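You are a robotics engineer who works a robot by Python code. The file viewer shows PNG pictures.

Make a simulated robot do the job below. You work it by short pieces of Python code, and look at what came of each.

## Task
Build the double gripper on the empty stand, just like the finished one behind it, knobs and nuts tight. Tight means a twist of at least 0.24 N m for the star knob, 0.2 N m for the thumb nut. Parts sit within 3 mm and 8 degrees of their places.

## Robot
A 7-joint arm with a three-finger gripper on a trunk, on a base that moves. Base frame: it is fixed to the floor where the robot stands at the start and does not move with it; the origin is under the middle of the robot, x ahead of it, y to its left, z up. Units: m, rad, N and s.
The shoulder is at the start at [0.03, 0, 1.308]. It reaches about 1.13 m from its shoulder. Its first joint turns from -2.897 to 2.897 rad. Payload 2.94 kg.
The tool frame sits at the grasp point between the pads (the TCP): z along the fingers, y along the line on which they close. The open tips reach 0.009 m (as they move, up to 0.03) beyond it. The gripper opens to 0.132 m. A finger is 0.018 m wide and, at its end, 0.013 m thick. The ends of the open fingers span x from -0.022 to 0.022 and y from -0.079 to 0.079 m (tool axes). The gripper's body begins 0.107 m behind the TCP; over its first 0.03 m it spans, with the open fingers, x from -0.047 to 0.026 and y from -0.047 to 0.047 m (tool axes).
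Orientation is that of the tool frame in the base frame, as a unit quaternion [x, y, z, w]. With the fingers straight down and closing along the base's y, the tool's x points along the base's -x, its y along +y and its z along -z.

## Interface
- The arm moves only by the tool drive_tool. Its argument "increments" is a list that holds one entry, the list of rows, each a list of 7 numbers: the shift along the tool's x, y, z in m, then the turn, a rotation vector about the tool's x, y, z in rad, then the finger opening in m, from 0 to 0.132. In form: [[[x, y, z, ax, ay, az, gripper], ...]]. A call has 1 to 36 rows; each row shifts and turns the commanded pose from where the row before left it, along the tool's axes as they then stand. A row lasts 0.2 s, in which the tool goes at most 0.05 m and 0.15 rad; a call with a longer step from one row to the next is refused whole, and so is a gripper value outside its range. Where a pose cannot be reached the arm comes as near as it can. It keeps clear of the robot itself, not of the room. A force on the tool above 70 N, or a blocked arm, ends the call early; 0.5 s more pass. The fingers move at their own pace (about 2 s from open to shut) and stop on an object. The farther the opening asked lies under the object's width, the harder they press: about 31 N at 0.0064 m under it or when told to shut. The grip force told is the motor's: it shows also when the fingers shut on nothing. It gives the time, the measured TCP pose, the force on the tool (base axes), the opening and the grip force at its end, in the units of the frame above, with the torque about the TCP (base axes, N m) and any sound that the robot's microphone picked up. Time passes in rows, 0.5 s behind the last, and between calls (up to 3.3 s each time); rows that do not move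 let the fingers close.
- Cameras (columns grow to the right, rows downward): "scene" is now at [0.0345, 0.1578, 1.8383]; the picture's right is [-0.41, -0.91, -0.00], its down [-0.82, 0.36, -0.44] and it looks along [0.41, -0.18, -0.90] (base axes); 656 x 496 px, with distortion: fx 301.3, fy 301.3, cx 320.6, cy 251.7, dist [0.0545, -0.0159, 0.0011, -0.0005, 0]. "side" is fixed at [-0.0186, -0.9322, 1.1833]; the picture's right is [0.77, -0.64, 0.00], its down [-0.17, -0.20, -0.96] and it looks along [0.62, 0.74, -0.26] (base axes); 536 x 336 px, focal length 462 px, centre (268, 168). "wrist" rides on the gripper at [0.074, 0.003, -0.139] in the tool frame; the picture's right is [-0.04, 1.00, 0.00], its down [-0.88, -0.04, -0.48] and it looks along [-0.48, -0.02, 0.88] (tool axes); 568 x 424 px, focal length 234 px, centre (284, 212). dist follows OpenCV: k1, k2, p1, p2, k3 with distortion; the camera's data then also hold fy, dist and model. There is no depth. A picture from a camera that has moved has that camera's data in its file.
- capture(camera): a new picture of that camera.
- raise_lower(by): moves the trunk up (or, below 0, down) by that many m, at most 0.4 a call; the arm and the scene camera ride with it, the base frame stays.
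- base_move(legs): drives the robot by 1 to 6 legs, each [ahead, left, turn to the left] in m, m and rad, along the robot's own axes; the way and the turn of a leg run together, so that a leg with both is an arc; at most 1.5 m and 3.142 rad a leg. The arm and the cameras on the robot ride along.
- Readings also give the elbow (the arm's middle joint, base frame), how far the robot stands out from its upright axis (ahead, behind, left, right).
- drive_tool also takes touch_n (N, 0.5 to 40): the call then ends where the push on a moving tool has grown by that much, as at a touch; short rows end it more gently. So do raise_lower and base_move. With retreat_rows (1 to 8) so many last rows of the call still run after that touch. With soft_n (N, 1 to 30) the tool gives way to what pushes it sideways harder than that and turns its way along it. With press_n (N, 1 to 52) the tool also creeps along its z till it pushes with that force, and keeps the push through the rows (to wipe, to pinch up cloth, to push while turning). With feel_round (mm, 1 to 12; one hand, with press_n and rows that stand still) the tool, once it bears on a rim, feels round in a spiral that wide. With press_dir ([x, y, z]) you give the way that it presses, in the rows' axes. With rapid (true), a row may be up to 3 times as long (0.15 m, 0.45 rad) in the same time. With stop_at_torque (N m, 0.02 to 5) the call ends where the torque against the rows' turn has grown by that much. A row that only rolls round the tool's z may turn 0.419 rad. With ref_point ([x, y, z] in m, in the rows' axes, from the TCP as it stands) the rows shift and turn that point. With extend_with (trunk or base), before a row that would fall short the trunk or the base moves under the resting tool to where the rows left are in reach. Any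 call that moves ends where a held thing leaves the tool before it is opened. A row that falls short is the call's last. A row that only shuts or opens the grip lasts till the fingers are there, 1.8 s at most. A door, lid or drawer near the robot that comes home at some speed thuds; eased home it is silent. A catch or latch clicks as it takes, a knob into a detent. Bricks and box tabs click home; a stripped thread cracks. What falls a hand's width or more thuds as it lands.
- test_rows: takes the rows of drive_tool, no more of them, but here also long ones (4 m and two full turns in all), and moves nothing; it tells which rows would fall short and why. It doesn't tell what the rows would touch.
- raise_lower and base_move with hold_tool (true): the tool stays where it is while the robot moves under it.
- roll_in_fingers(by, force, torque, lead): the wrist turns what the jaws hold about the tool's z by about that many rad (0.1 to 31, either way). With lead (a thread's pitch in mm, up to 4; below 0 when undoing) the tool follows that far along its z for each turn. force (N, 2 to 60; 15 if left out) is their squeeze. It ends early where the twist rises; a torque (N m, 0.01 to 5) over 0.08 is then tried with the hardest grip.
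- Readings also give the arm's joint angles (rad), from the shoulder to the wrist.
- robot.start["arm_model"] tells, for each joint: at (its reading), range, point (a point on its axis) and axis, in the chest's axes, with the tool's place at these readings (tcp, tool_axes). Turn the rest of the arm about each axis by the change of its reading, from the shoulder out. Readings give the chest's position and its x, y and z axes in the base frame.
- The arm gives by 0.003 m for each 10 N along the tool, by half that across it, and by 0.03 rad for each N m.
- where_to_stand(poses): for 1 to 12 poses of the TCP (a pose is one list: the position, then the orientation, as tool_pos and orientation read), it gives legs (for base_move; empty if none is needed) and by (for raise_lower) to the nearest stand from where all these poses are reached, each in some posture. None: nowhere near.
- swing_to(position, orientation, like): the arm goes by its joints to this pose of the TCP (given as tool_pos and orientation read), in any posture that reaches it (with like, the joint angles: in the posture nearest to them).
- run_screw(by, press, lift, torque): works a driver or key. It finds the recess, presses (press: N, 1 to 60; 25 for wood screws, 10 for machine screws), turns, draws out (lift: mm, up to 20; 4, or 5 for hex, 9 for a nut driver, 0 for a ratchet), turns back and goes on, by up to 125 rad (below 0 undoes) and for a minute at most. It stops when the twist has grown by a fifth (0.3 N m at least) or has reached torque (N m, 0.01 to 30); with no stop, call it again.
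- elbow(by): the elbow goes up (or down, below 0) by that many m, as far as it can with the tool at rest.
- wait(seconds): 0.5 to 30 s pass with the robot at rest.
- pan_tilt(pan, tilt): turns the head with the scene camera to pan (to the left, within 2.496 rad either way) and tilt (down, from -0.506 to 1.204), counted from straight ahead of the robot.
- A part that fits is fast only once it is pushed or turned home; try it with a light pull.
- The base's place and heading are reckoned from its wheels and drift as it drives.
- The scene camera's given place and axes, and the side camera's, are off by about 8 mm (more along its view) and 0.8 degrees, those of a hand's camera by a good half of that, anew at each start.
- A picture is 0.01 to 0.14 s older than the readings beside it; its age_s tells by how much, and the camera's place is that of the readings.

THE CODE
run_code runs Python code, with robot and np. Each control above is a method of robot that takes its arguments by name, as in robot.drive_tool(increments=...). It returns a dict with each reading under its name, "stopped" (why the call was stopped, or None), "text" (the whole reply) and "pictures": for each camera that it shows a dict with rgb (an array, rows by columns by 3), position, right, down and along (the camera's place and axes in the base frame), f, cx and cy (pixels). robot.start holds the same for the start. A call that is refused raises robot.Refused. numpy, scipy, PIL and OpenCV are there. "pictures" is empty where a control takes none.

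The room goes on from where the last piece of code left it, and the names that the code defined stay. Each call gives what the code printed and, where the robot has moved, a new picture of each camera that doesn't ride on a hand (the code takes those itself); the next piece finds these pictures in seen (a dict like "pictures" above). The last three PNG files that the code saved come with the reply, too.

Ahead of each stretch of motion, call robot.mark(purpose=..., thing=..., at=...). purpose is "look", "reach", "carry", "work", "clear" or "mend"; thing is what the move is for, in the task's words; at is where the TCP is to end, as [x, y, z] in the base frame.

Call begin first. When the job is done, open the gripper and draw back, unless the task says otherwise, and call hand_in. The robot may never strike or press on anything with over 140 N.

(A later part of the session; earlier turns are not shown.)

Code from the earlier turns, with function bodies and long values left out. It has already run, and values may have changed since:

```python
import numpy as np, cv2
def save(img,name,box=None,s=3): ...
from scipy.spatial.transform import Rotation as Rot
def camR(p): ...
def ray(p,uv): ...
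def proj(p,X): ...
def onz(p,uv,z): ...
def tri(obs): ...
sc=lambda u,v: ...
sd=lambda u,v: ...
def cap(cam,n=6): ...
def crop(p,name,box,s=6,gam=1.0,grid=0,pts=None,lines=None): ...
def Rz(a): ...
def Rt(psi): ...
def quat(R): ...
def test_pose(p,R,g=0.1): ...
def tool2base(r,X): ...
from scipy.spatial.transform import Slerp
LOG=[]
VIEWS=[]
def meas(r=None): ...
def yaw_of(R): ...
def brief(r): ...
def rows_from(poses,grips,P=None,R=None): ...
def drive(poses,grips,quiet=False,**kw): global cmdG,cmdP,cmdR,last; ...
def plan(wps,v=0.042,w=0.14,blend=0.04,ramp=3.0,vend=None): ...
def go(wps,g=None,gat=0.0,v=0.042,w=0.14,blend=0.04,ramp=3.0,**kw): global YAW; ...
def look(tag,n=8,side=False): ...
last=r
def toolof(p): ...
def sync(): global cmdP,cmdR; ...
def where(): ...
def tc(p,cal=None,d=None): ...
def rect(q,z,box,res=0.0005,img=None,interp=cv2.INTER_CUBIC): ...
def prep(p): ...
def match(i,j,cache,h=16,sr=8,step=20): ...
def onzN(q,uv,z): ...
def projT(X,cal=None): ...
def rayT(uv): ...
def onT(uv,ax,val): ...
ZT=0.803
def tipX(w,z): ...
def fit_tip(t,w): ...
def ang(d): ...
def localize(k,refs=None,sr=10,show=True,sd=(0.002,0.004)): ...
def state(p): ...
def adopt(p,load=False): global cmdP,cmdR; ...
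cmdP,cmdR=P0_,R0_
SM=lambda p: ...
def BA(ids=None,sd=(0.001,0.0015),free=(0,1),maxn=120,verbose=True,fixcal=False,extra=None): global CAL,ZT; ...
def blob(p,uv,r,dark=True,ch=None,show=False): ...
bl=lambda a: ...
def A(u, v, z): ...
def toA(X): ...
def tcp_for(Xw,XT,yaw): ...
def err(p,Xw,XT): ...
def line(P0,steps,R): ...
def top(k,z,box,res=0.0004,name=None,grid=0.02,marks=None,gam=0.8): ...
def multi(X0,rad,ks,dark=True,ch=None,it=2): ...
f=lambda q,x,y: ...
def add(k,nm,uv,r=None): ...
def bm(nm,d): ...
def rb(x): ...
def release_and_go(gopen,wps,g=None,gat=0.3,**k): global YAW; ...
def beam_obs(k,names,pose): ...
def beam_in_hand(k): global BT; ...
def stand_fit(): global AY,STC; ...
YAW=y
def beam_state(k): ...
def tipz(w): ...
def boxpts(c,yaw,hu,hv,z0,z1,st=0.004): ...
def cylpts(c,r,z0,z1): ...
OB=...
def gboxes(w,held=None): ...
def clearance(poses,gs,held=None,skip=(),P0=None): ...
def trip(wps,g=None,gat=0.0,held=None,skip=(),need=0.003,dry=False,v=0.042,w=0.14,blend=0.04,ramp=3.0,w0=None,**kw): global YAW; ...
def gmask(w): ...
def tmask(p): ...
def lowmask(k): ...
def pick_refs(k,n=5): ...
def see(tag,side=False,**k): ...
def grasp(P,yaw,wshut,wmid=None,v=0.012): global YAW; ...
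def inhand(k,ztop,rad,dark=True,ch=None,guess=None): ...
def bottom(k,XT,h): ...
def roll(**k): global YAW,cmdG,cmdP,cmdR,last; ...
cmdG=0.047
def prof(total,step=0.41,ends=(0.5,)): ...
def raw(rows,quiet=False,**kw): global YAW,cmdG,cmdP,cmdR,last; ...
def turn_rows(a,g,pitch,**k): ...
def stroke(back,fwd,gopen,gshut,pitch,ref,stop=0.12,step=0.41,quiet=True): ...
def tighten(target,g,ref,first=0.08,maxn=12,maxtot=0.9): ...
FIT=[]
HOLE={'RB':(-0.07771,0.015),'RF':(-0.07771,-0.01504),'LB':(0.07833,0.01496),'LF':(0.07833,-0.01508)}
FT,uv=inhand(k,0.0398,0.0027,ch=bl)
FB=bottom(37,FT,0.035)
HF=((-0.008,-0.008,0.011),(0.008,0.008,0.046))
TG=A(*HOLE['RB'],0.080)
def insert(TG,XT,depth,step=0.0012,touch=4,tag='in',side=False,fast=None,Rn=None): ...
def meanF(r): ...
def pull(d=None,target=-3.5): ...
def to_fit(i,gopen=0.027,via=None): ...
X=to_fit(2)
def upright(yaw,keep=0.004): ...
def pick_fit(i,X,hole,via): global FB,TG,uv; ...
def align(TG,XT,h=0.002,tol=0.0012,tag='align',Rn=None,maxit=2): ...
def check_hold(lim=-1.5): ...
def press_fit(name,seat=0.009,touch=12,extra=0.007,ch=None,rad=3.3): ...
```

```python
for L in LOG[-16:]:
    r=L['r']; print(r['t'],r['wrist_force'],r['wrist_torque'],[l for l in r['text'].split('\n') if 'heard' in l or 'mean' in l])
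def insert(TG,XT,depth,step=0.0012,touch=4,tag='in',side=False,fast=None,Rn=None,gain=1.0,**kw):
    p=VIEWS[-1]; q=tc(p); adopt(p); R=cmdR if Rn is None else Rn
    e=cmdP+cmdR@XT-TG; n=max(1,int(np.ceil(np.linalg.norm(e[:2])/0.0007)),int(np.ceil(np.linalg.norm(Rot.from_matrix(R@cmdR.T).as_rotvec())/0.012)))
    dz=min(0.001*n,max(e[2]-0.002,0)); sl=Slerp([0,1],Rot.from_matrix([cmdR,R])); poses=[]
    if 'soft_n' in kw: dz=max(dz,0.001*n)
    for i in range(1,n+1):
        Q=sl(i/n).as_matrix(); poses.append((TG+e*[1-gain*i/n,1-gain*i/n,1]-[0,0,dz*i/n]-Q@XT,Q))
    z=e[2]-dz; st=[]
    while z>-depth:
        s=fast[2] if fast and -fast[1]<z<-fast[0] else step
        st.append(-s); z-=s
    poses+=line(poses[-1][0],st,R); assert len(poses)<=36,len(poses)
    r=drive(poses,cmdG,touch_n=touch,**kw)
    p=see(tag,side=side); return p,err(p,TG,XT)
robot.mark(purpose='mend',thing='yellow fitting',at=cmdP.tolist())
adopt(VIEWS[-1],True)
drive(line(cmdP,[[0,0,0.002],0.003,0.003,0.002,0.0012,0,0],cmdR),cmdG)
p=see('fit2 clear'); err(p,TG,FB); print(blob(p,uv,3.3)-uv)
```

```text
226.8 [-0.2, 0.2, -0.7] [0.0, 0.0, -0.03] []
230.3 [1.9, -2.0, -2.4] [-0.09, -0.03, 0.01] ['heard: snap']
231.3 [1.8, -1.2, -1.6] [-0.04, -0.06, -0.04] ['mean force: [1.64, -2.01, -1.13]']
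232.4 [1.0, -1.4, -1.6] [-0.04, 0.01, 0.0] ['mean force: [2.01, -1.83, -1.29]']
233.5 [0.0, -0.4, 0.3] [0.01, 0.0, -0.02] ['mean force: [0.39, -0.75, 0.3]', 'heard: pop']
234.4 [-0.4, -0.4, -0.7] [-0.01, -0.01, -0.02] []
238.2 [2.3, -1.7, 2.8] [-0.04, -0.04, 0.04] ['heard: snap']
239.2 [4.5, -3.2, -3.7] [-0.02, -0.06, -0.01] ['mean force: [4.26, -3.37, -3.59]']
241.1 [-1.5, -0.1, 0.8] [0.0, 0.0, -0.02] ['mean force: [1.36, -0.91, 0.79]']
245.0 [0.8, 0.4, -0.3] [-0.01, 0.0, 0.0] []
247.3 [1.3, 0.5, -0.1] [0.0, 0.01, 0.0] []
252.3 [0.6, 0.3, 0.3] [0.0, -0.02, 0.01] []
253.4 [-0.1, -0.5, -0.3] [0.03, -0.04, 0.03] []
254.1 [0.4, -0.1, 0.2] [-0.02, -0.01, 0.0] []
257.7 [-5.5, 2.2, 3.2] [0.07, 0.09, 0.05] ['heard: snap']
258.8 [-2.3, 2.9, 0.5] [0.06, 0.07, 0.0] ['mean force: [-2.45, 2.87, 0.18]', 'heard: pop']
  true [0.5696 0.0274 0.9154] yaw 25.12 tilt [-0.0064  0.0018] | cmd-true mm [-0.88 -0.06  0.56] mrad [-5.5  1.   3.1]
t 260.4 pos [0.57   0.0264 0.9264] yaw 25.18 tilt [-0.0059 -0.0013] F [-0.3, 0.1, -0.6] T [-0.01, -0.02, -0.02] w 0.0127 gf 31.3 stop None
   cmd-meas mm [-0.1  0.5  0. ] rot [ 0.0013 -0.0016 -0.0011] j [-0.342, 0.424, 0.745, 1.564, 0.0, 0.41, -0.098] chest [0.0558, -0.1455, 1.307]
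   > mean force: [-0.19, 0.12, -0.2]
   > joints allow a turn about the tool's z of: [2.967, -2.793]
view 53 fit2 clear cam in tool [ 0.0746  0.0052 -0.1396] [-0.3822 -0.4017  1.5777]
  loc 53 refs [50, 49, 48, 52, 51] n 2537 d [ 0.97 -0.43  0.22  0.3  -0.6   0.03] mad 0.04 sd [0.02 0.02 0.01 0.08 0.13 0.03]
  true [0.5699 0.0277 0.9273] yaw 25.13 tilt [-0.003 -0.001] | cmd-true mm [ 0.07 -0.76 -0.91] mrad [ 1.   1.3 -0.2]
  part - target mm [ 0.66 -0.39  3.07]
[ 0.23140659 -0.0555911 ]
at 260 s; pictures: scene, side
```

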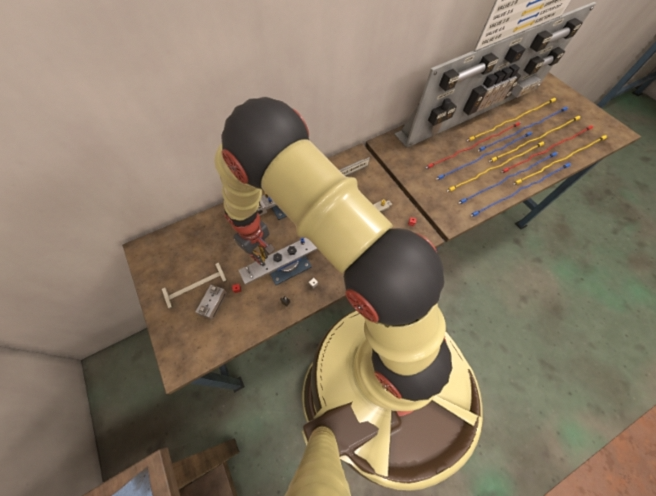

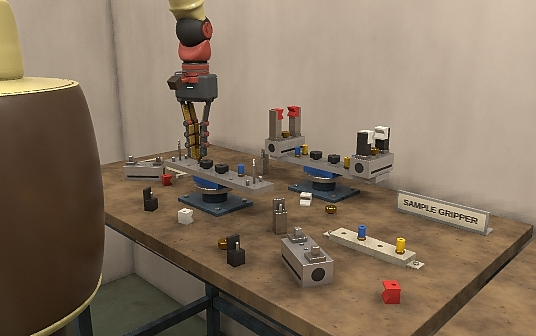

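```python
p,e=insert(TG,FB,0.018,touch=18,tag='fit2 in2',soft_n=1.5,gain=0.8)
print(blob(p,uv,3.3)-uv)
```

```text
true [0.5699 0.0277 0.9273] yaw 25.13 tilt [-0.003 -0.001] | cmd-true mm [ 0.07 -0.76 -0.91] mrad [ 1.   1.3 -0.2]
t 264.4 pos [0.57   0.0281 0.9147] yaw 25.18 tilt [-0.0078 -0.0017] F [-2.7, 0.0, 2.3] T [-0.02, 0.04, -0.01] w 0.0127 gf 30.4 stop stopped in row 18: the force on the tool changed by as much as was asked; the commanded pose now lies on the row's line, as far along as the tool got
   cmd-meas mm [-0.7 -0.1 -8.6] rot [ 0.0007 -0.0049 -0.001 ] j [-0.344, 0.45, 0.749, 1.546, 0.002, 0.401, -0.099] chest [0.0555, -0.1454, 1.3069]
   > joints allow a turn about the tool's z of: [2.967, -2.793]
   > stopped in row 18: the force on the tool changed by as much as was asked; the commanded pose now lies on the row's line, as far along as the tool got
view 54 fit2 in2 cam in tool [ 0.0738  0.0042 -0.1404] [-0.3809 -0.3986  1.5802]
  loc 54 refs [52, 51, 49, 50, 53] n 2399 d [ 0.12 -0.81 -1.02 -0.75  0.    2.32] mad 0.04 sd [0.02 0.02 0.01 0.08 0.14 0.04]
  true [0.5697 0.0283 0.915 ] yaw 25.16 tilt [-0.0088 -0.0023] | cmd-true mm [ 0.29 -0.17 -0.34] mrad [ 0.5 -1.   0.4]
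  part - target mm [ 0.25  0.13 -9.24]
[ 0.24577905 -0.01475772]
at 264 s; pictures: scene, side
```

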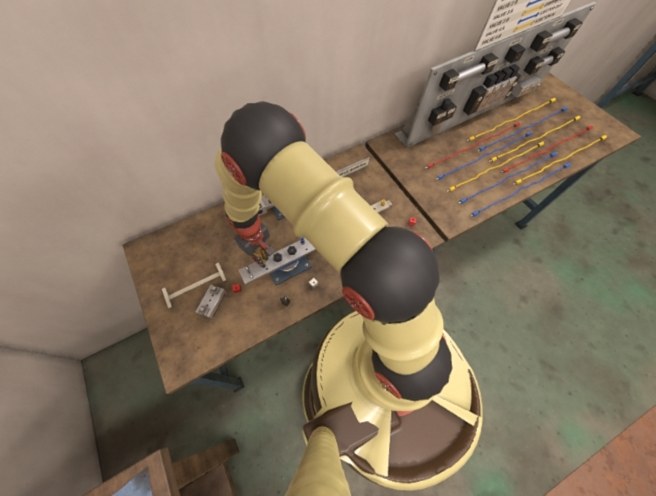

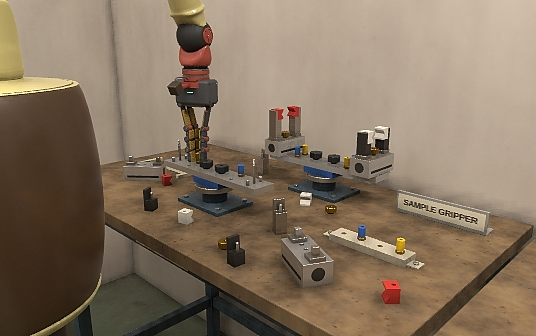

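```python
print(last['text'])
for d in (0.001,0.0006,0.0006,0.0006):
    F=pull(d)
    if F[2]<-1.8 or 'pop' in last['text']: break
p=see('fit2 pulled'); e=err(p,TG,FB); print(blob(p,uv,3.3)-uv)
```

```text
t: 264.4
tool_pos: [0.57, 0.0281, 0.9147]
orientation: [-0.218, 0.976, 0.0, -0.004]
wrist_force: [-2.7, 0.0, 2.3]
wrist_torque: [-0.02, 0.04, -0.01]
gripper_width: 0.0127
gripper_force: 30.4
joint angles: [-0.344, 0.45, 0.749, 1.546, 0.002, 0.401, -0.099]
elbow: [0.381, -0.0421, 1.5503]
joints allow a turn about the tool's z of: [2.967, -2.793]
trunk travel left (down, up): [-0.371, 0.169]
robot x, y, heading: [0.05, -0.1489, -0.002]
stands out: [0.585, 0.287, 0.278, 0.27]
chest position: [0.0555, -0.1454, 1.3069]
chest axes: [[1.0, -0.0007, -0.0045], [0.0007, 1.0, -0.0025], [0.0045, 0.0025, 1.0]]
head pan, tilt: [-0.419, 1.107]
stopped in row 18: the force on the tool changed by as much as was asked; the commanded pose now lies on the row's line, as far along as the tool got
  pull 1.0 mm [-0.12 -0.7  -0.53] [] None
  pull 0.6 mm [1.03 0.03 0.03] [] None
  pull 0.6 mm [ 0.06 -0.02 -0.07] [] None
  pull 0.6 mm [ 0.28 -0.55 -0.38] [] None
view 55 fit2 pulled cam in tool [ 0.0748  0.0034 -0.1395] [-0.3836 -0.4011  1.5772]
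  loc 55 refs [51, 54, 49, 50, 53] n 2432 d [ 0.43  0.82  0.04  0.58  0.24 -0.57] mad 0.04 sd [0.02 0.02 0.01 0.08 0.14 0.04]
  true [0.5687 0.0284 0.9178] yaw 25.14 tilt [-0.0033 -0.0014] | cmd-true mm [ 1.35 -0.3  -0.27] mrad [-0.3  4.5  0.8]
  part - target mm [-0.56  0.3  -6.5 ]
[0.22082039 0.00002061]
at 269 s; pictures: scene, side
```

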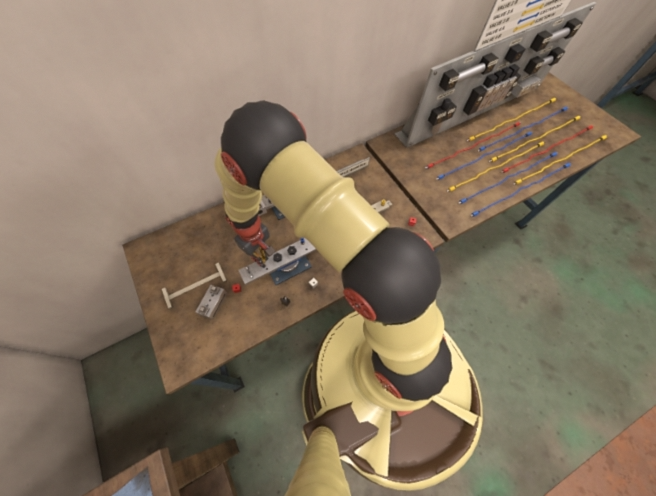

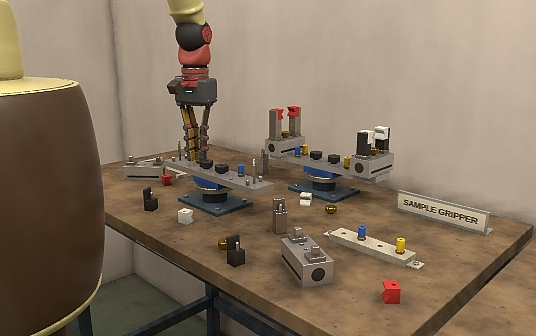

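```python
robot.mark(purpose='mend',thing='yellow fitting',at=(cmdP-[0,0,0.0025]).tolist())
adopt(VIEWS[-1])
drive(line(cmdP,[[0.0003,-0.0002,0.003],0.006,0.006,0.003,-0.002,-0.002,-0.002,-0.0015],cmdR),cmdG,quiet=True)
p=see('fit2 clear2'); err(p,TG,FB)
p,e=insert(TG,FB,0.016,touch=11,tag='fit2 in3',soft_n=1.5,gain=0.8)
print(blob(p,uv,3.3)-uv)
```

```text
true [0.5687 0.0284 0.9178] yaw 25.14 tilt [-0.0033 -0.0014] | cmd-true mm [ 1.35 -0.3  -0.27] mrad [-0.3  4.5  0.8]
view 56 fit2 clear2 cam in tool [ 0.0735  0.0048 -0.1382] [-0.3836 -0.3997  1.5764]
  loc 56 refs [53, 49, 50, 48, 55] n 2631 d [ 0.54 -0.23  0.34  0.85 -0.54 -1.58] mad 0.04 sd [0.02 0.01 0.01 0.07 0.12 0.03]
  true [0.5701 0.0278 0.9278] yaw 25.14 tilt [-0.0035 -0.001 ] | cmd-true mm [-1.15  0.35  0.46] mrad [-0.5 -0.2 -0.1]
  part - target mm [ 0.88 -0.23  3.54]
  true [0.5701 0.0278 0.9278] yaw 25.14 tilt [-0.0035 -0.001 ] | cmd-true mm [-1.15  0.35  0.46] mrad [-0.5 -0.2 -0.1]
t 274.5 pos [0.5689 0.0263 0.915 ] yaw 25.18 tilt [-0.0078 -0.0017] F [-1.5, -0.7, -0.2] T [-0.03, 0.03, -0.02] w 0.0127 gf 30.6 stop stopped in row 16: the force on the tool changed by as much as was asked; the commanded pose now lies on the row's line, as far along as the tool got
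   cmd-meas mm [ 0.5  1.7 -7.2] rot [ 0.0008 -0.0043 -0.0007] j [-0.344, 0.447, 0.75, 1.55, 0.003, 0.396, -0.101] chest [0.0554, -0.1456, 1.3069]
   > joints allow a turn about the tool's z of: [2.967, -2.793]
   > heard: snap
   > stopped in row 16: the force on the tool changed by as much as was asked; the commanded pose now lies on the row's line, as far along as the tool got
view 57 fit2 in3 cam in tool [ 0.0737  0.0051 -0.139 ] [-0.383  -0.3994  1.5749]
  loc 57 refs [51, 52, 55, 54, 49] n 2428 d [ 0.68 -0.54  0.26  0.3  -1.48 -2.38] mad 0.03 sd [0.02 0.01 0.01 0.08 0.14 0.04]
  true [0.569  0.0281 0.9154] yaw 25.18 tilt [-0.0052 -0.0006] | cmd-true mm [-0.13 -1.75 -0.38] mrad [-1.1  2.6  0.1]
  part - target mm [-0.27 -0.01 -8.9 ]
[ 0.02327318 -0.14373715]
at 274 s; pictures: scene, side
```

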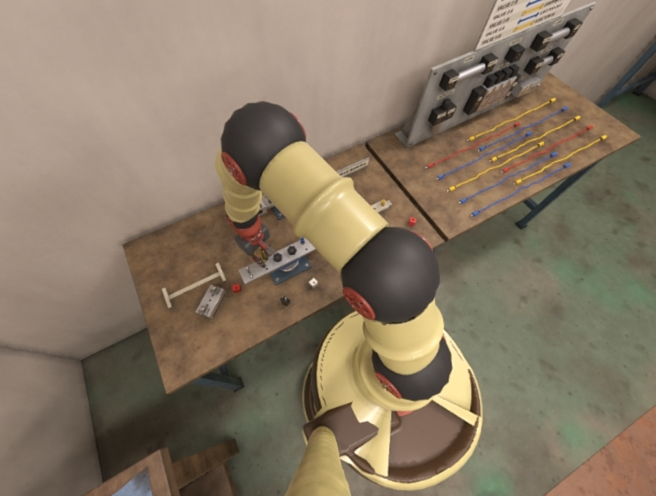

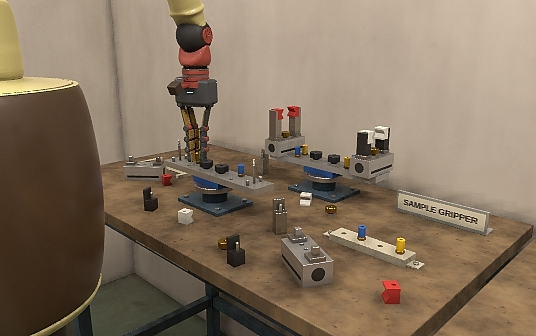

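```python
_drive=drive
def drive(poses,grips,quiet=False,**kw):
    r=_drive(poses,grips,quiet=quiet,**kw)
    if quiet:
        for l in r['text'].split('\n'):
            if l.startswith('heard'): print('   !!',l)
        if r['stopped']: print('   !!',r['stopped'])
    return r
def check_hold(lim=-1.2):
    F=np.array(last['wrist_force']); d=float(np.clip((F[2]+2.0)*0.0002,0.0004,0.0015))
    for i in range(4):
        F=pull(d); d=0.0005
        if 'pop' in last['text']: print('POPPED'); return False
        if F[2]<lim: return True
    return None
robot.mark(purpose='work',thing='yellow fitting',at=cmdP.tolist())
ok=check_hold(); p=see('fit2 held'); e=err(p,TG,FB); print(ok)
if ok:
    adopt(p,True); OB['fLB']=cylpts(A(*HOLE['LB'],0),0.0065,0.08,0.106)
    X=to_fit(1)
```

```text
pull 0.4 mm [-2.46 -0.21  1.96] [] None
  pull 0.5 mm [-2.72 -0.1  -0.1 ] [] None
  pull 0.5 mm [-2.72 -0.19 -0.4 ] [] None
  pull 0.5 mm [ 0.39 -1.79 -3.76] [] None
view 58 fit2 held cam in tool [ 0.0728  0.0047 -0.1386] [-0.3865 -0.3962  1.576 ]
  loc 58 refs [51, 54, 52, 57, 55] n 2443 d [-0.18 -1.13  0.57 -1.95 -2.42 -1.74] mad 0.03 sd [0.02 0.01 0.01 0.08 0.13 0.04]
  true [0.569  0.0281 0.9154] yaw 25.10 tilt [-0.0035 -0.0004] | cmd-true mm [-0.13 -1.77  1.48] mrad [-1.4  4.3  1.5]
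  part - target mm [-0.19  0.03 -8.86]
True
  true [0.569  0.0281 0.9154] yaw 25.10 tilt [-0.0035 -0.0004] | cmd-true mm [-0.13 -1.77  1.48] mrad [-1.4  4.3  1.5]
  rows 17 clear [('fLB', np.float64(4.6), 0), ('beam', np.float64(10.3), 0), ('fit1', np.float64(10.4), 16), ('knobL', np.float64(11.8), 0), ('bstudR', np.float64(25.6), 8)]
t 284.6 pos [ 0.6374 -0.427   0.8775] yaw 25.18 tilt [-0.0035 -0.0028] F [0.3, 0.5, -0.7] T [-0.02, 0.01, 0.0] w 0.0266 gf 0.1 stop None
   cmd-meas mm [ 0.8  1.5 -0.3] rot [ 0.0028 -0.0035 -0.0032] j [0.459, 0.716, 0.637, 1.258, -0.003, 0.527, -0.897] chest [0.0548, -0.1503, 1.3061]
   > joints allow a turn about the tool's z of: [3.84, -2.094]
view 59 over fit1 cam in tool [ 0.0723  0.0054 -0.1392] [-0.383  -0.3995  1.5777]
  loc 59 refs [36, 38, 46, 37, 3] n 2303 d [ 0.6  -1.41 -0.83  0.64 -0.63  0.35] mad 0.06 sd [0.01 0.01 0.01 0.04 0.11 0.04]
  true [ 0.6387 -0.4254  0.8769] yaw 25.18 tilt [-0.002  -0.0009] | cmd-true mm [-0.53 -0.11  0.22] mrad [ 0.9 -2.  -3.2]
  fitting [ 0.6383 -0.4255  0.838 ] [0.16 0.02 0.09]
at 285 s; pictures: scene, side, a.png
```

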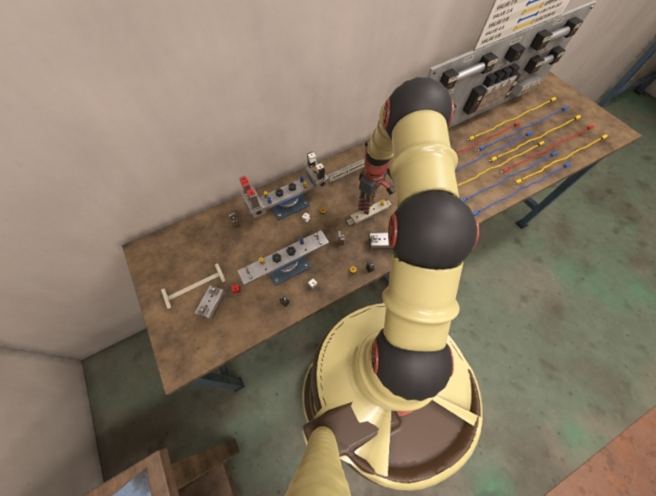

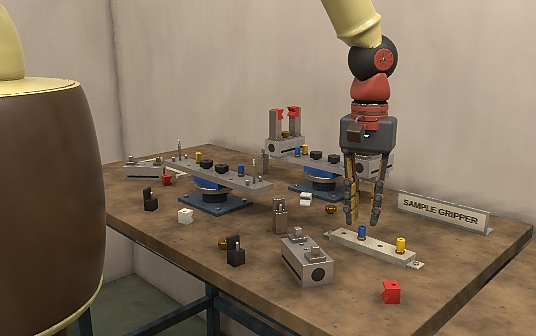

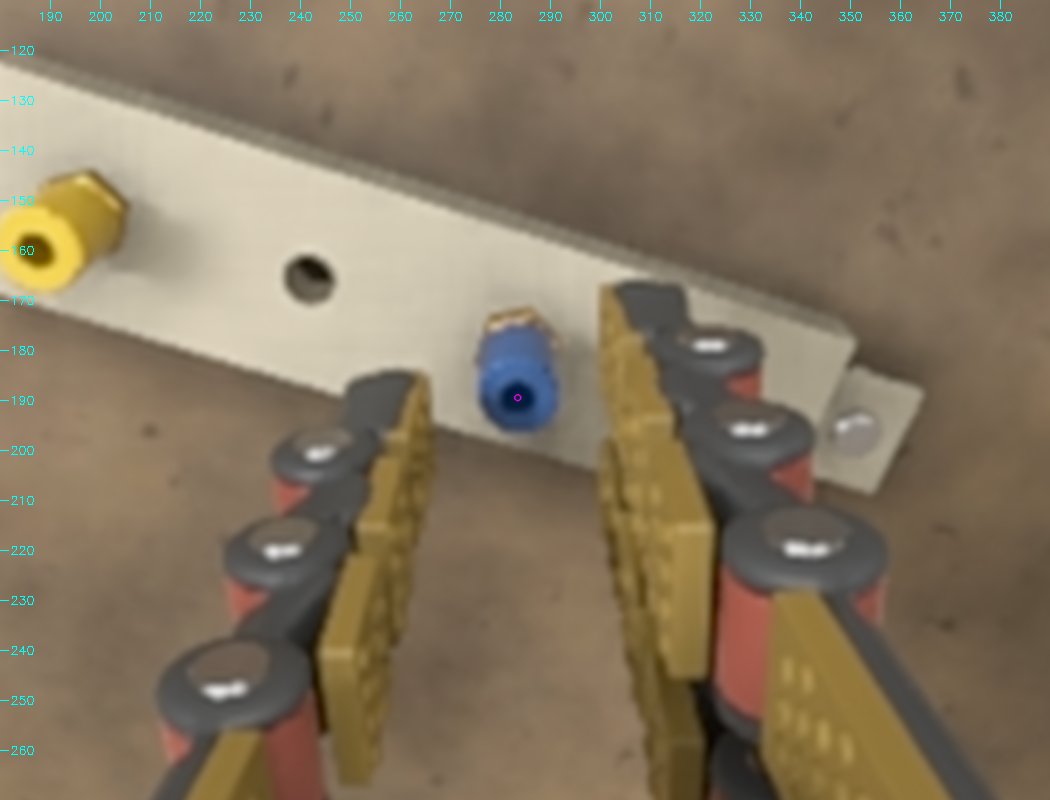

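```python
SLOW=[0.004,0.003,0.002,0.0015,0.001,0.0005]
def trip(wps,g=None,gat=0.0,held=None,skip=(),need=0.003,dry=False,v=0.042,w=0.14,blend=0.04,ramp=3.0,slow=False,**kw):
    global YAW
    wps=list(wps)
    if slow: wps[-1]=(np.array(wps[-1][0])+[0,0,sum(SLOW)],wps[-1][1])
    poses,y=plan(wps,v,w,blend,ramp); n=len(poses)
    if slow: poses+=line(poses[-1][0],[-s for s in SLOW],poses[-1][1])
    gs=[cmdG if (g is None or i<gat*n) else g for i in range(len(poses))]
    c=clearance(poses,[max(x,last['gripper_width']) for x in gs] if held is not None else gs,held,skip); print('  rows',len(poses),'clear',[(a,float(b),i) for a,b,i in c])
    if dry: return
    assert not c or c[0][1]>=need*1e3,'too close'
    r=drive(poses,gs,**kw); YAW=y; return r
def pick_fit(i,X,hole,via):
    global TG,FB,uv
    ch=bl if i<2 else None; name=('blue' if i<2 else 'yellow')+' fitting'
    adopt(VIEWS[-1]); R=upright(25)
    grasp(np.r_[X[:2],ZT+0.0515]-R@[0,0.0005,0],R,0.0,v=0.008)
    p=see('fit%d gripped'%i); k=len(VIEWS)-1
    FT,uv=inhand(k,0.0398,0.0027,ch=ch); FB=bottom(k,FT,0.035)
    assert 0.011<last['gripper_width']<0.015 and np.linalg.norm(FT[:2])<0.003
    adopt(p,True); del OB['fit%d'%i]
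    TG=A(*HOLE[hole],0.080); T=tcp_for(TG+[0,0,0.005],FB,25)
    robot.mark(purpose='carry',thing=name,at=(T-[0,0,0.014]).tolist())
    trip([(cmdP+[0,0,0.05],cmdR),(cmdP+[0,0.03,0.125],25)]+[(T+np.array(v),25) for v in via]+[(T+[0,0,0.055],25),(T,25)],held=HF,blend=0.03,skip=('strip',),ramp=4.0,slow=True)
    p=see('fit%d pre'%i); e=err(p,TG,FB); print('  slip px',(blob(p,uv,3.3,ch=ch)-uv).round(2))
    crop(p,'a.png',(240,150,330,230),10,0.7,5,pts=[uv,proj(tc(p),TG)[0]])
pick_fit(1,X,'LF',[(0.09,-0.2,0.065)])
```

```text
true [ 0.6387 -0.4254  0.8769] yaw 25.18 tilt [-0.002  -0.0009] | cmd-true mm [-0.53 -0.11  0.22] mrad [ 0.9 -2.  -3.2]
t 286.8 pos [ 0.64   -0.4262  0.8498] yaw 24.71 tilt [-0.0039 -0.0009] F [0.4, 0.3, 0.4] T [-0.02, -0.01, 0.0] w 0.0128 gf 28.2 stop None
   cmd-meas mm [-1.5  0.3 -0.1] rot [-0.     -0.0019  0.0051] j [0.459, 0.771, 0.639, 1.222, -0.003, 0.508, -0.888] chest [0.055, -0.1503, 1.3061]
   > joints allow a turn about the tool's z of: [3.84, -2.094]
view 60 fit1 gripped cam in tool [ 0.0739  0.0036 -0.1392] [-0.3811 -0.3985  1.5777]
  loc 60 refs [59, 36, 46, 37, 47] n 2407 d [ 0.13 -0.13 -0.28  1.57 -0.73 -0.52] mad 0.06 sd [0.01 0.01 0.01 0.04 0.1  0.04]
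  true [ 0.6399 -0.4258  0.8497] yaw 24.66 tilt [-0.0038  0.0008] | cmd-true mm [-1.37 -0.17 -0.02] mrad [-1.7 -1.7  5.8]
   blob [284.07 202.23   3.5    0.14  -0.02] mad 0.04
  in hand mm [ 1.43  0.57 11.73] uv [284.07 202.23]
  true [ 0.6399 -0.4258  0.8497] yaw 24.66 tilt [-0.0038  0.0008] | cmd-true mm [-1.37 -0.17 -0.02] mrad [-1.7 -1.7  5.8]
  rows 25 clear [('beam', 6.1, 24), ('fLB', 10.5, 21), ('knobL', 16.9, 24), ('bstudL', 24.6, 17), ('flange', 32.2, 24)]
t 292.5 pos [0.5364 0.0256 0.9304] yaw 25.18 tilt [-0.0011 -0.0043] F [-0.7, 0.3, -0.1] T [-0.03, 0.04, -0.01] w 0.0128 gf 30.9 stop None
   cmd-meas mm [ 4.3  0.8 -0.5] rot [ 0.0043 -0.0011 -0.0032] j [-0.367, 0.36, 0.78, 1.639, -0.005, 0.361, -0.07] chest [0.055, -0.1459, 1.3076]
   > joints allow a turn about the tool's z of: [2.967, -2.793]
view 61 fit1 pre cam in tool [ 0.0732  0.0038 -0.1391] [-0.3835 -0.3985  1.5762]
  loc 61 refs [49, 10, 27, 50, 56] n 1814 d [-0.34  0.46 -0.13  0.28 -0.81 -1.24] mad 0.05 sd [0.02 0.02 0.01 0.1  0.14 0.05]
  true [0.5365 0.0275 0.9304] yaw 25.19 tilt [ 0.0001 -0.0023] | cmd-true mm [ 4.24 -1.07 -0.55] mrad [ 2.3  0.1 -3.2]
  part - target mm [-4.23  0.95  5.55]
  slip px [0.08 0.34]
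at 293 s; pictures: scene, side, a.png
```

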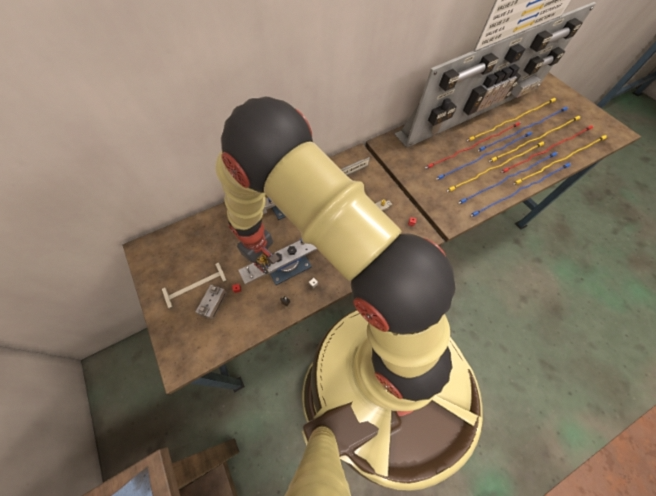

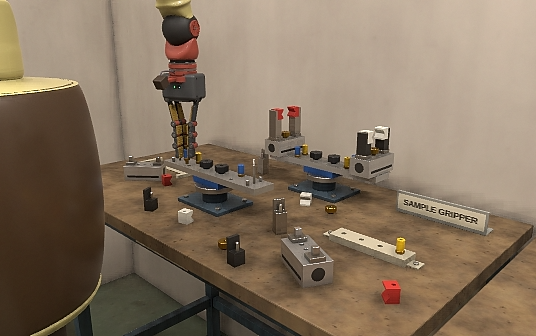

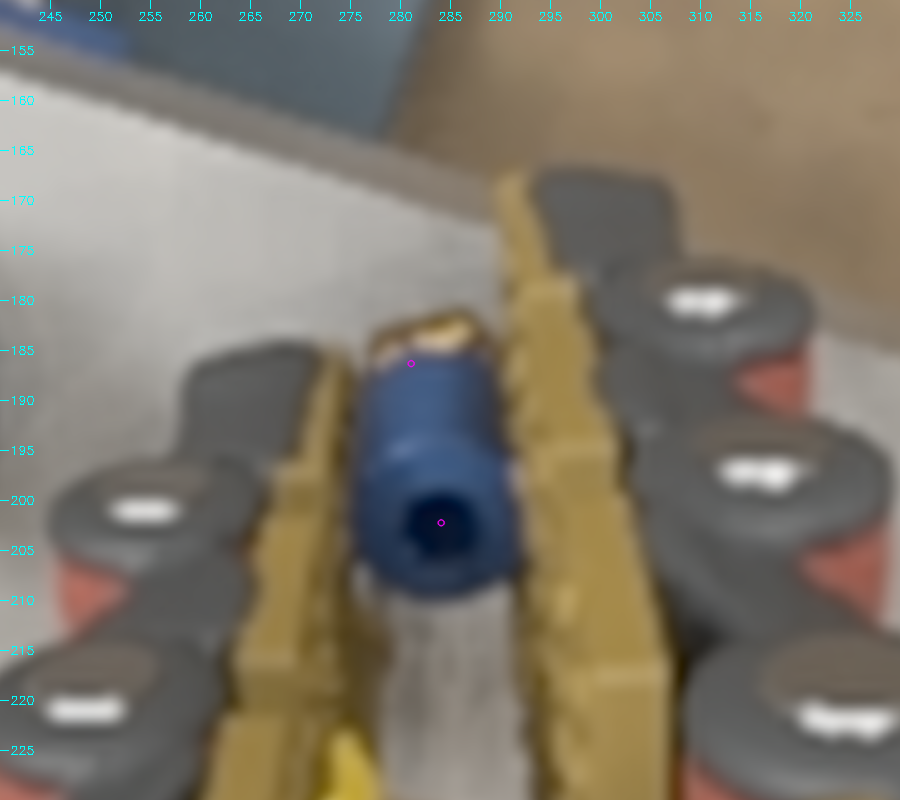

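```python
def blendR(Ra,Rb,s): return Rot.from_rotvec(s*Rot.from_matrix(Rb@Ra.T).as_rotvec()).as_matrix()@Ra
def adopt(p,load=False,gp=1.0,gr=0.25):
    global cmdP,cmdR
    q=tc(p); P,R=q['P'].copy(),q['R'].copy()
    if load: P=P-np.array(last['wrist_force'])*[0.00015,0.00015,0.0003]; R=Rot.from_rotvec(-0.03*np.array(last['wrist_torque'])).as_matrix()@R
    cmdP=cmdP+gp*(P-cmdP); cmdR=blendR(cmdR,R,gr)
def drive(poses,grips,quiet=False,**kw):
    global cmdR
    r=_drive(poses,grips,quiet=quiet,**kw)
    if r['stopped'] or 'soft_n' in kw or 'press_n' in kw:
        if np.linalg.norm(Rot.from_matrix(poses[-1][1]@cmdR.T).as_rotvec())<0.015: cmdR=blendR(poses[-1][1],cmdR,0.2)
    if quiet:
        for l in r['text'].split('\n'):
            if l.startswith('heard'): print('   !!',l)
        if r['stopped']: print('   !!',r['stopped'])
    return r
def corr_rows(TG,XT,h,gain,Rn,lat=0.0008,dzrow=None):
    p=VIEWS[-1]; q=tc(p); e=q['P']+q['R']@XT-TG; adopt(p)
    dr=np.zeros(3) if Rn is None else Rot.from_matrix(Rn@q['R'].T).as_rotvec()
    dr=np.sign(dr)*np.maximum(abs(dr)-0.004,0)
    n=max(1,int(np.ceil(gain*np.linalg.norm(e[:2])/lat)),int(np.ceil(np.linalg.norm(dr)/0.015)))
    dz=max(e[2]-h,0) if dzrow is None else dzrow*n
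    X0=cmdP+cmdR@XT; poses=[]
    for i in range(1,n+1):
        Q=Rot.from_rotvec(dr*i/n).as_matrix()@cmdR; poses.append((X0-np.r_[gain*e[:2],dz]*i/n-Q@XT,Q))
    return poses,e[2]-dz
def align(TG,XT,h=0.003,tol=0.001,tag='align',Rn=None,maxit=2,atol=0.012):
    for it in range(maxit):
        q=tc(VIEWS[-1]); e=q['P']+q['R']@XT-TG
        da=0 if Rn is None else np.linalg.norm(Rot.from_matrix(Rn@q['R'].T).as_rotvec())
        if np.linalg.norm(e[:2])<tol and da<atol: break
        poses,_=corr_rows(TG,XT,h,0.85,Rn); drive(poses+[poses[-1]],cmdG,quiet=True); p=see(tag); err(p,TG,XT)
def insert(TG,XT,depth,step=0.0012,touch=4,tag='in',side=False,fast=None,gain=0.8,Rn=None,**kw):
    poses,z=corr_rows(TG,XT,0,gain,Rn,0.0005,0.001); st=[]
    while z>-depth:
        s=fast[2] if fast and -fast[1]<z<-fast[0] else step
        st.append(-s); z-=s
    poses+=line(poses[-1][0],st,poses[-1][1]); assert len(poses)<=36,len(poses)
    drive(poses,cmdG,touch_n=touch,**kw)
    p=see(tag,side=side); return p,err(p,TG,XT)
def press_fit(name,seat=0.0089,touch=11,extra=0.007):
    align(TG,FB,tag=name+' al')
    robot.mark(purpose='work',thing=name,at=(TG-[0,0,seat]-cmdR@FB).tolist())
    p,e=insert(TG,FB,seat+extra,touch=touch,tag=name+' in',soft_n=1.5)
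    snap='snap' in last['text']; print('  snap',snap,'depth',round(-e[2]*1e3,2))
    if not snap or 'pop' in last['text'] or abs(-e[2]-seat)>0.0012 or np.linalg.norm(last['wrist_force'][:2])>4: return False
    ok=check_hold(); p=see(name+' held'); e=err(p,TG,FB); print('  holds',ok); return ok
adopt(VIEWS[-1],gr=0.8)
ok=press_fit('blue fitting')
crop(VIEWS[-1],'a.png',(240,150,330,230),10,0.7,5,pts=[uv])
```

```text
view 62 blue fitting al cam in tool [ 0.0733  0.0027 -0.1391] [-0.3862 -0.4001  1.5777]
  loc 62 refs [61, 49, 50, 10, 27] n 2003 d [-0.55  0.2  -0.64  0.02  0.27 -0.26] mad 0.05 sd [0.02 0.02 0.01 0.09 0.12 0.04]
  true [0.5409 0.0253 0.9265] yaw 25.15 tilt [-0.0006 -0.0029] | cmd-true mm [-0.79  1.3   1.44] mrad [ 0.9 -0.6  0.1]
  part - target mm [ 0.12 -1.18  1.56]
view 63 blue fitting al cam in tool [ 0.0726  0.003  -0.1405] [-0.3823 -0.3998  1.5781]
  loc 63 refs [62, 61, 49, 50, 10] n 2498 d [-0.5  -0.16 -1.32  1.   -0.42  0.3 ] mad 0.05 sd [0.02 0.02 0.01 0.08 0.1  0.03]
  true [0.5405 0.0263 0.927 ] yaw 25.15 tilt [ 0.0001 -0.0026] | cmd-true mm [ 0.22  0.01 -0.5 ] mrad [0.4 0.2 0.1]
  part - target mm [-0.17 -0.17  2.06]
t 298.0 pos [0.5399 0.025  0.9153] yaw 25.29 tilt [-0.003  -0.0048] F [-3.6, -1.7, 1.8] T [-0.04, 0.08, -0.03] w 0.0128 gf 30.8 stop stopped in row 14: the force on the tool changed by as much as was asked; the commanded pose now lies on the row's line, as far along as the tool got
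   cmd-meas mm [ 0.8  1.5 -7.3] rot [ 0.0024 -0.003  -0.0024] j [-0.361, 0.398, 0.784, 1.609, -0.005, 0.351, -0.075] chest [0.0529, -0.1473, 1.3064]
   > joints allow a turn about the tool's z of: [2.967, -2.793]
   > heard: snap
   > stopped in row 14: the force on the tool changed by as much as was asked; the commanded pose now lies on the row's line, as far along as the tool got
view 64 blue fitting in cam in tool [ 0.0728  0.004  -0.1387] [-0.3829 -0.398   1.581 ]
  loc 64 refs [63, 62, 61, 49, 50] n 2628 d [ 0.18 -0.21  0.96 -0.4  -1.38  0.65] mad 0.04 sd [0.02 0.01 0.01 0.07 0.1  0.04]
  true [0.5407 0.0263 0.9159] yaw 25.15 tilt [-0.0026 -0.0029] | cmd-true mm [-0.81 -1.33 -0.62] mrad [ 0.1 -1.9  0.6]
  part - target mm [-0.11 -0.19 -8.97]
  snap True depth 8.97
  pull 0.8 mm [-1.55  2.23 -0.85] [] None
   !! heard: pop
  pull 0.5 mm [-1.58 -0.27  0.14] ['heard: pop'] None
POPPED
view 65 blue fitting held cam in tool [ 0.0731  0.0043 -0.1395] [-0.3822 -0.3973  1.5798]
  loc 65 refs [64, 63, 62, 61, 49] n 2805 d [ 0.52  0.37 -0.8  -0.2  -1.41 -0.6 ] mad 0.04 sd [0.02 0.01 0.01 0.07 0.1  0.03]
  true [0.5411 0.0262 0.9172] yaw 25.15 tilt [-0.0012 -0.0029] | cmd-true mm [-1.2  -1.17 -0.69] mrad [ 0.1 -0.6  0.5]
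  part - target mm [ 0.33 -0.35 -7.65]
  holds False
at 300 s; pictures: scene, side, a.png
```

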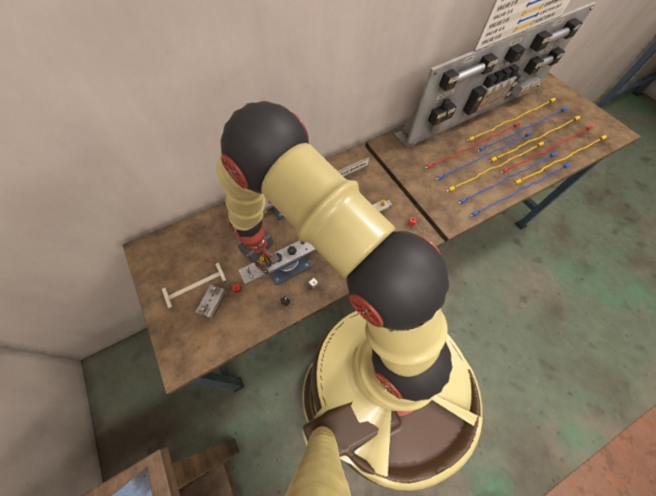

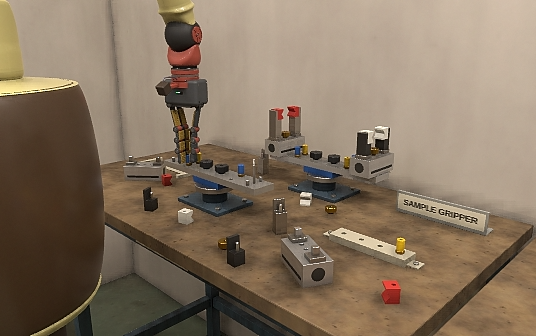

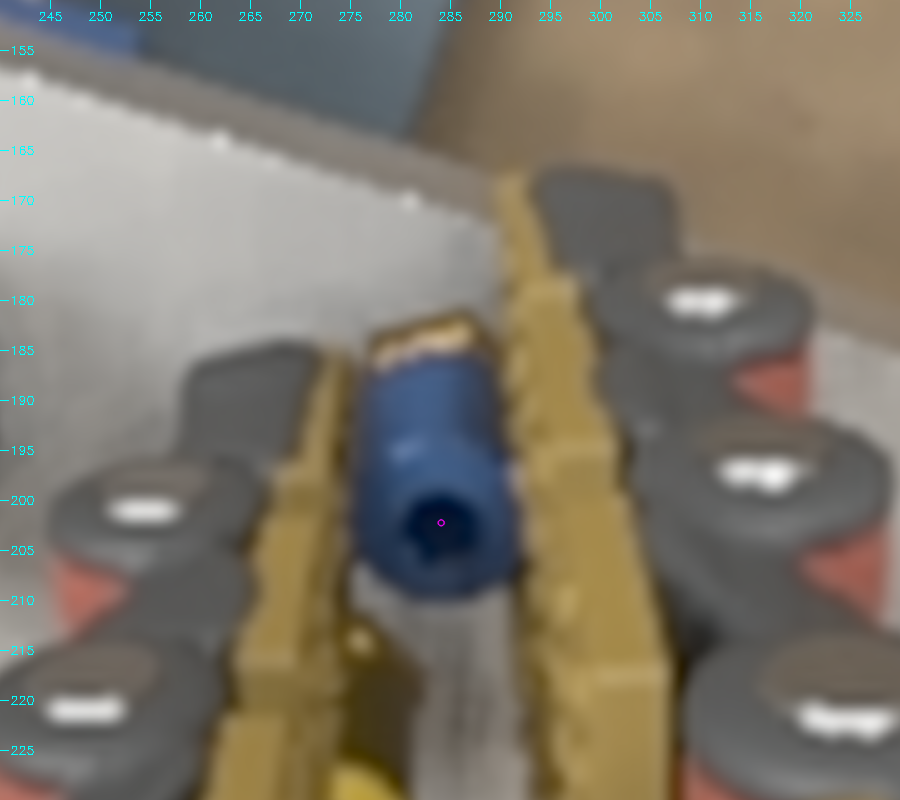

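```python
def redo_fit(name,seat=0.0089,touch=11):
    robot.mark(purpose='mend',thing=name,at=(TG-[0,0,seat]-cmdR@FB).tolist())
    p=VIEWS[-1]; e=err(p,TG,FB); adopt(p); up=0.0175-(e[2]+seat); dn=0.0175-seat-0.003
    drive(line(cmdP,[[-e[0]*0.7,-e[1]*0.7,up*0.18],up*0.32,up*0.32,up*0.18,-dn*0.3,-dn*0.3,-dn*0.25,-dn*0.15],cmdR),cmdG,quiet=True)
    p=see(name+' clear'); err(p,TG,FB); align(TG,FB,tag=name+' al')
    p,e=insert(TG,FB,seat+0.007,touch=touch,tag=name+' in',soft_n=1.0)
    print('  snap','snap' in last['text'],'depth',round(-e[2]*1e3,2))
def fine_pull(lim=-1.5,n=8,d=0.00025):
    F=np.array(last['wrist_force']); tot=0
    for i in range(n):
        s=max(d,min(F[2]*0.0002,0.0008)); tot+=s
        r=drive(line(cmdP,[s,0,0],cmdR),cmdG,quiet=True); F=meanF(r); T=np.array(r['wrist_torque'])
        print('  pull %.2f'%(tot*1e3),F,T,'M',(T[:2]+0.037*np.array([-F[1],F[0]])).round(2))
        if 'pop' in r['text']: return False
        if F[2]<lim: return True
for L in LOG[-3:]:
    r=L['r']; print(r['t'],r['wrist_force'],r['wrist_torque'])
redo_fit('blue fitting')
```

```text
298.0 [-3.6, -1.7, 1.8] [-0.04, 0.08, -0.03]
299.1 [-1.2, 2.9, -1.4] [0.09, 0.06, 0.04]
300.2 [-1.5, -0.1, 0.8] [0.0, 0.01, 0.01]
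  part - target mm [ 0.33 -0.35 -7.65]
view 66 blue fitting clear cam in tool [ 0.0727  0.0038 -0.1397] [-0.3825 -0.3984  1.5785]
  loc 66 refs [63, 62, 61, 65, 64] n 3114 d [-0.31 -0.37  0.03 -0.04 -0.37 -1.53] mad 0.04 sd [0.01 0.01 0.01 0.07 0.09 0.03]
  true [0.541  0.026  0.9278] yaw 25.15 tilt [-0.0011 -0.003 ] | cmd-true mm [-0.14  0.47  0.05] mrad [ 0.2 -0.3  0.4]
  part - target mm [ 0.25 -0.58  2.95]
t 305.3 pos [0.5404 0.0252 0.9158] yaw 25.29 tilt [-0.003  -0.0048] F [-1.7, -0.3, 2.1] T [-0.04, 0.06, -0.04] w 0.0128 gf 31.0 stop stopped in row 15: the force on the tool changed by as much as was asked; the commanded pose now lies on the row's line, as far along as the tool got
   cmd-meas mm [ 0.4  1.2 -8. ] rot [ 0.0019 -0.0022 -0.0022] j [-0.361, 0.396, 0.784, 1.611, -0.007, 0.351, -0.073] chest [0.0537, -0.1471, 1.3059]
   > joints allow a turn about the tool's z of: [2.967, -2.793]
   > heard: snap
   > stopped in row 15: the force on the tool changed by as much as was asked; the commanded pose now lies on the row's line, as far along as the tool got
view 67 blue fitting in cam in tool [ 0.0739  0.0037 -0.1393] [-0.3843 -0.4001  1.5794]
  loc 67 refs [64, 65, 63, 62, 61] n 2920 d [ 0.23  0.24 -0.3  -0.72  0.54 -0.73] mad 0.04 sd [0.01 0.01 0.01 0.07 0.09 0.03]
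  true [0.5407 0.0263 0.9159] yaw 25.13 tilt [-0.0021 -0.0029] | cmd-true mm [-0.26 -1.1  -0.12] mrad [-0.3 -0.9  1.1]
  part - target mm [-0.15 -0.23 -8.97]
  snap True depth 8.97
at 305 s; pictures: scene, side
```

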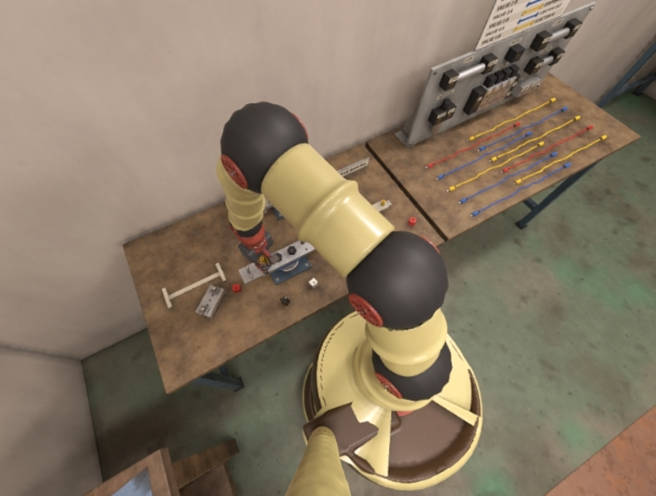

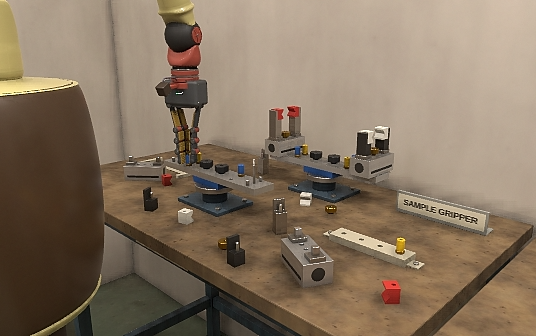

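```python
robot.mark(purpose='work',thing='blue fitting',at=cmdP.tolist())
ok=fine_pull(lim=-0.8); print(ok)
p=see('fit1 held'); e=err(p,TG,FB)
if ok:
    adopt(p,True); OB['fLF']=cylpts(A(*HOLE['LF'],0),0.0065,0.08,0.106)
    X=to_fit(3)
```

```text
pull 0.42 [-1.61 -0.58  2.79] [-0.01  0.07  0.  ] M [0.01 0.01]
  pull 0.98 [-1.58 -0.08  2.61] [-0.01  0.06  0.  ] M [-0.01  0.  ]
  pull 1.50 [-1.87  0.11 -0.22] [-0.03  0.06 -0.04] M [-0.03 -0.01]
  pull 1.75 [-2.42 -0.19 -0.52] [0.02 0.07 0.  ] M [ 0.03 -0.02]
  pull 2.00 [-2.5   0.12 -3.66] [ 0.04  0.02 -0.04] M [ 0.04 -0.07]
True
view 68 fit1 held cam in tool [ 0.0737  0.0036 -0.1394] [-0.3828 -0.3992  1.5798]
  loc 68 refs [65, 67, 64, 63, 62] n 2944 d [ 0.16  0.32 -0.28 -0.74  0.43 -0.73] mad 0.03 sd [0.01 0.01 0.01 0.06 0.09 0.03]
  true [0.5406 0.0263 0.9159] yaw 25.12 tilt [-0.0018 -0.0015] | cmd-true mm [-0.22 -1.06  1.89] mrad [-1.8 -0.5  1.3]
  part - target mm [-0.17 -0.2  -8.99]
  rows 19 clear [('fLF', 4.0, 0), ('fLB', 9.5, 0), ('fit3', 10.4, 18), ('beam', 10.7, 0), ('knobL', 11.2, 0)]
t 315.1 pos [ 0.6455 -0.5065  0.8779] yaw 25.07 tilt [0.002  0.0004] F [-0.3, 1.5, 0.9] T [-0.01, 0.0, 0.01] w 0.0275 gf 0.0 stop None
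   cmd-meas mm [-0.6  1.1 -0.7] rot [-0.0004  0.002  -0.0012] j [0.564, 0.812, 0.572, 1.138, 0.005, 0.613, -1.005] chest [0.0551, -0.1511, 1.3073]
   > joints allow a turn about the tool's z of: [4.014, -1.92]
view 69 over fit3 cam in tool [ 0.0741  0.0034 -0.1384] [-0.3826 -0.3975  1.5777]
  loc 69 refs [46, 47, 60, 3, 38] n 1652 d [ 0.77  0.66 -0.07  0.05 -1.79 -0.35] mad 0.08 sd [0.02 0.02 0.03 0.09 0.22 0.06]
  true [ 0.6459 -0.5053  0.8772] yaw 25.05 tilt [0.0028 0.002 ] | cmd-true mm [-1.05 -0.04 -0.08] mrad [-2.   2.8 -0.9]
  fitting [ 0.6449 -0.5051  0.838 ] [0.05 0.28 0.14]
at 315 s; pictures: scene, side, a.png
```

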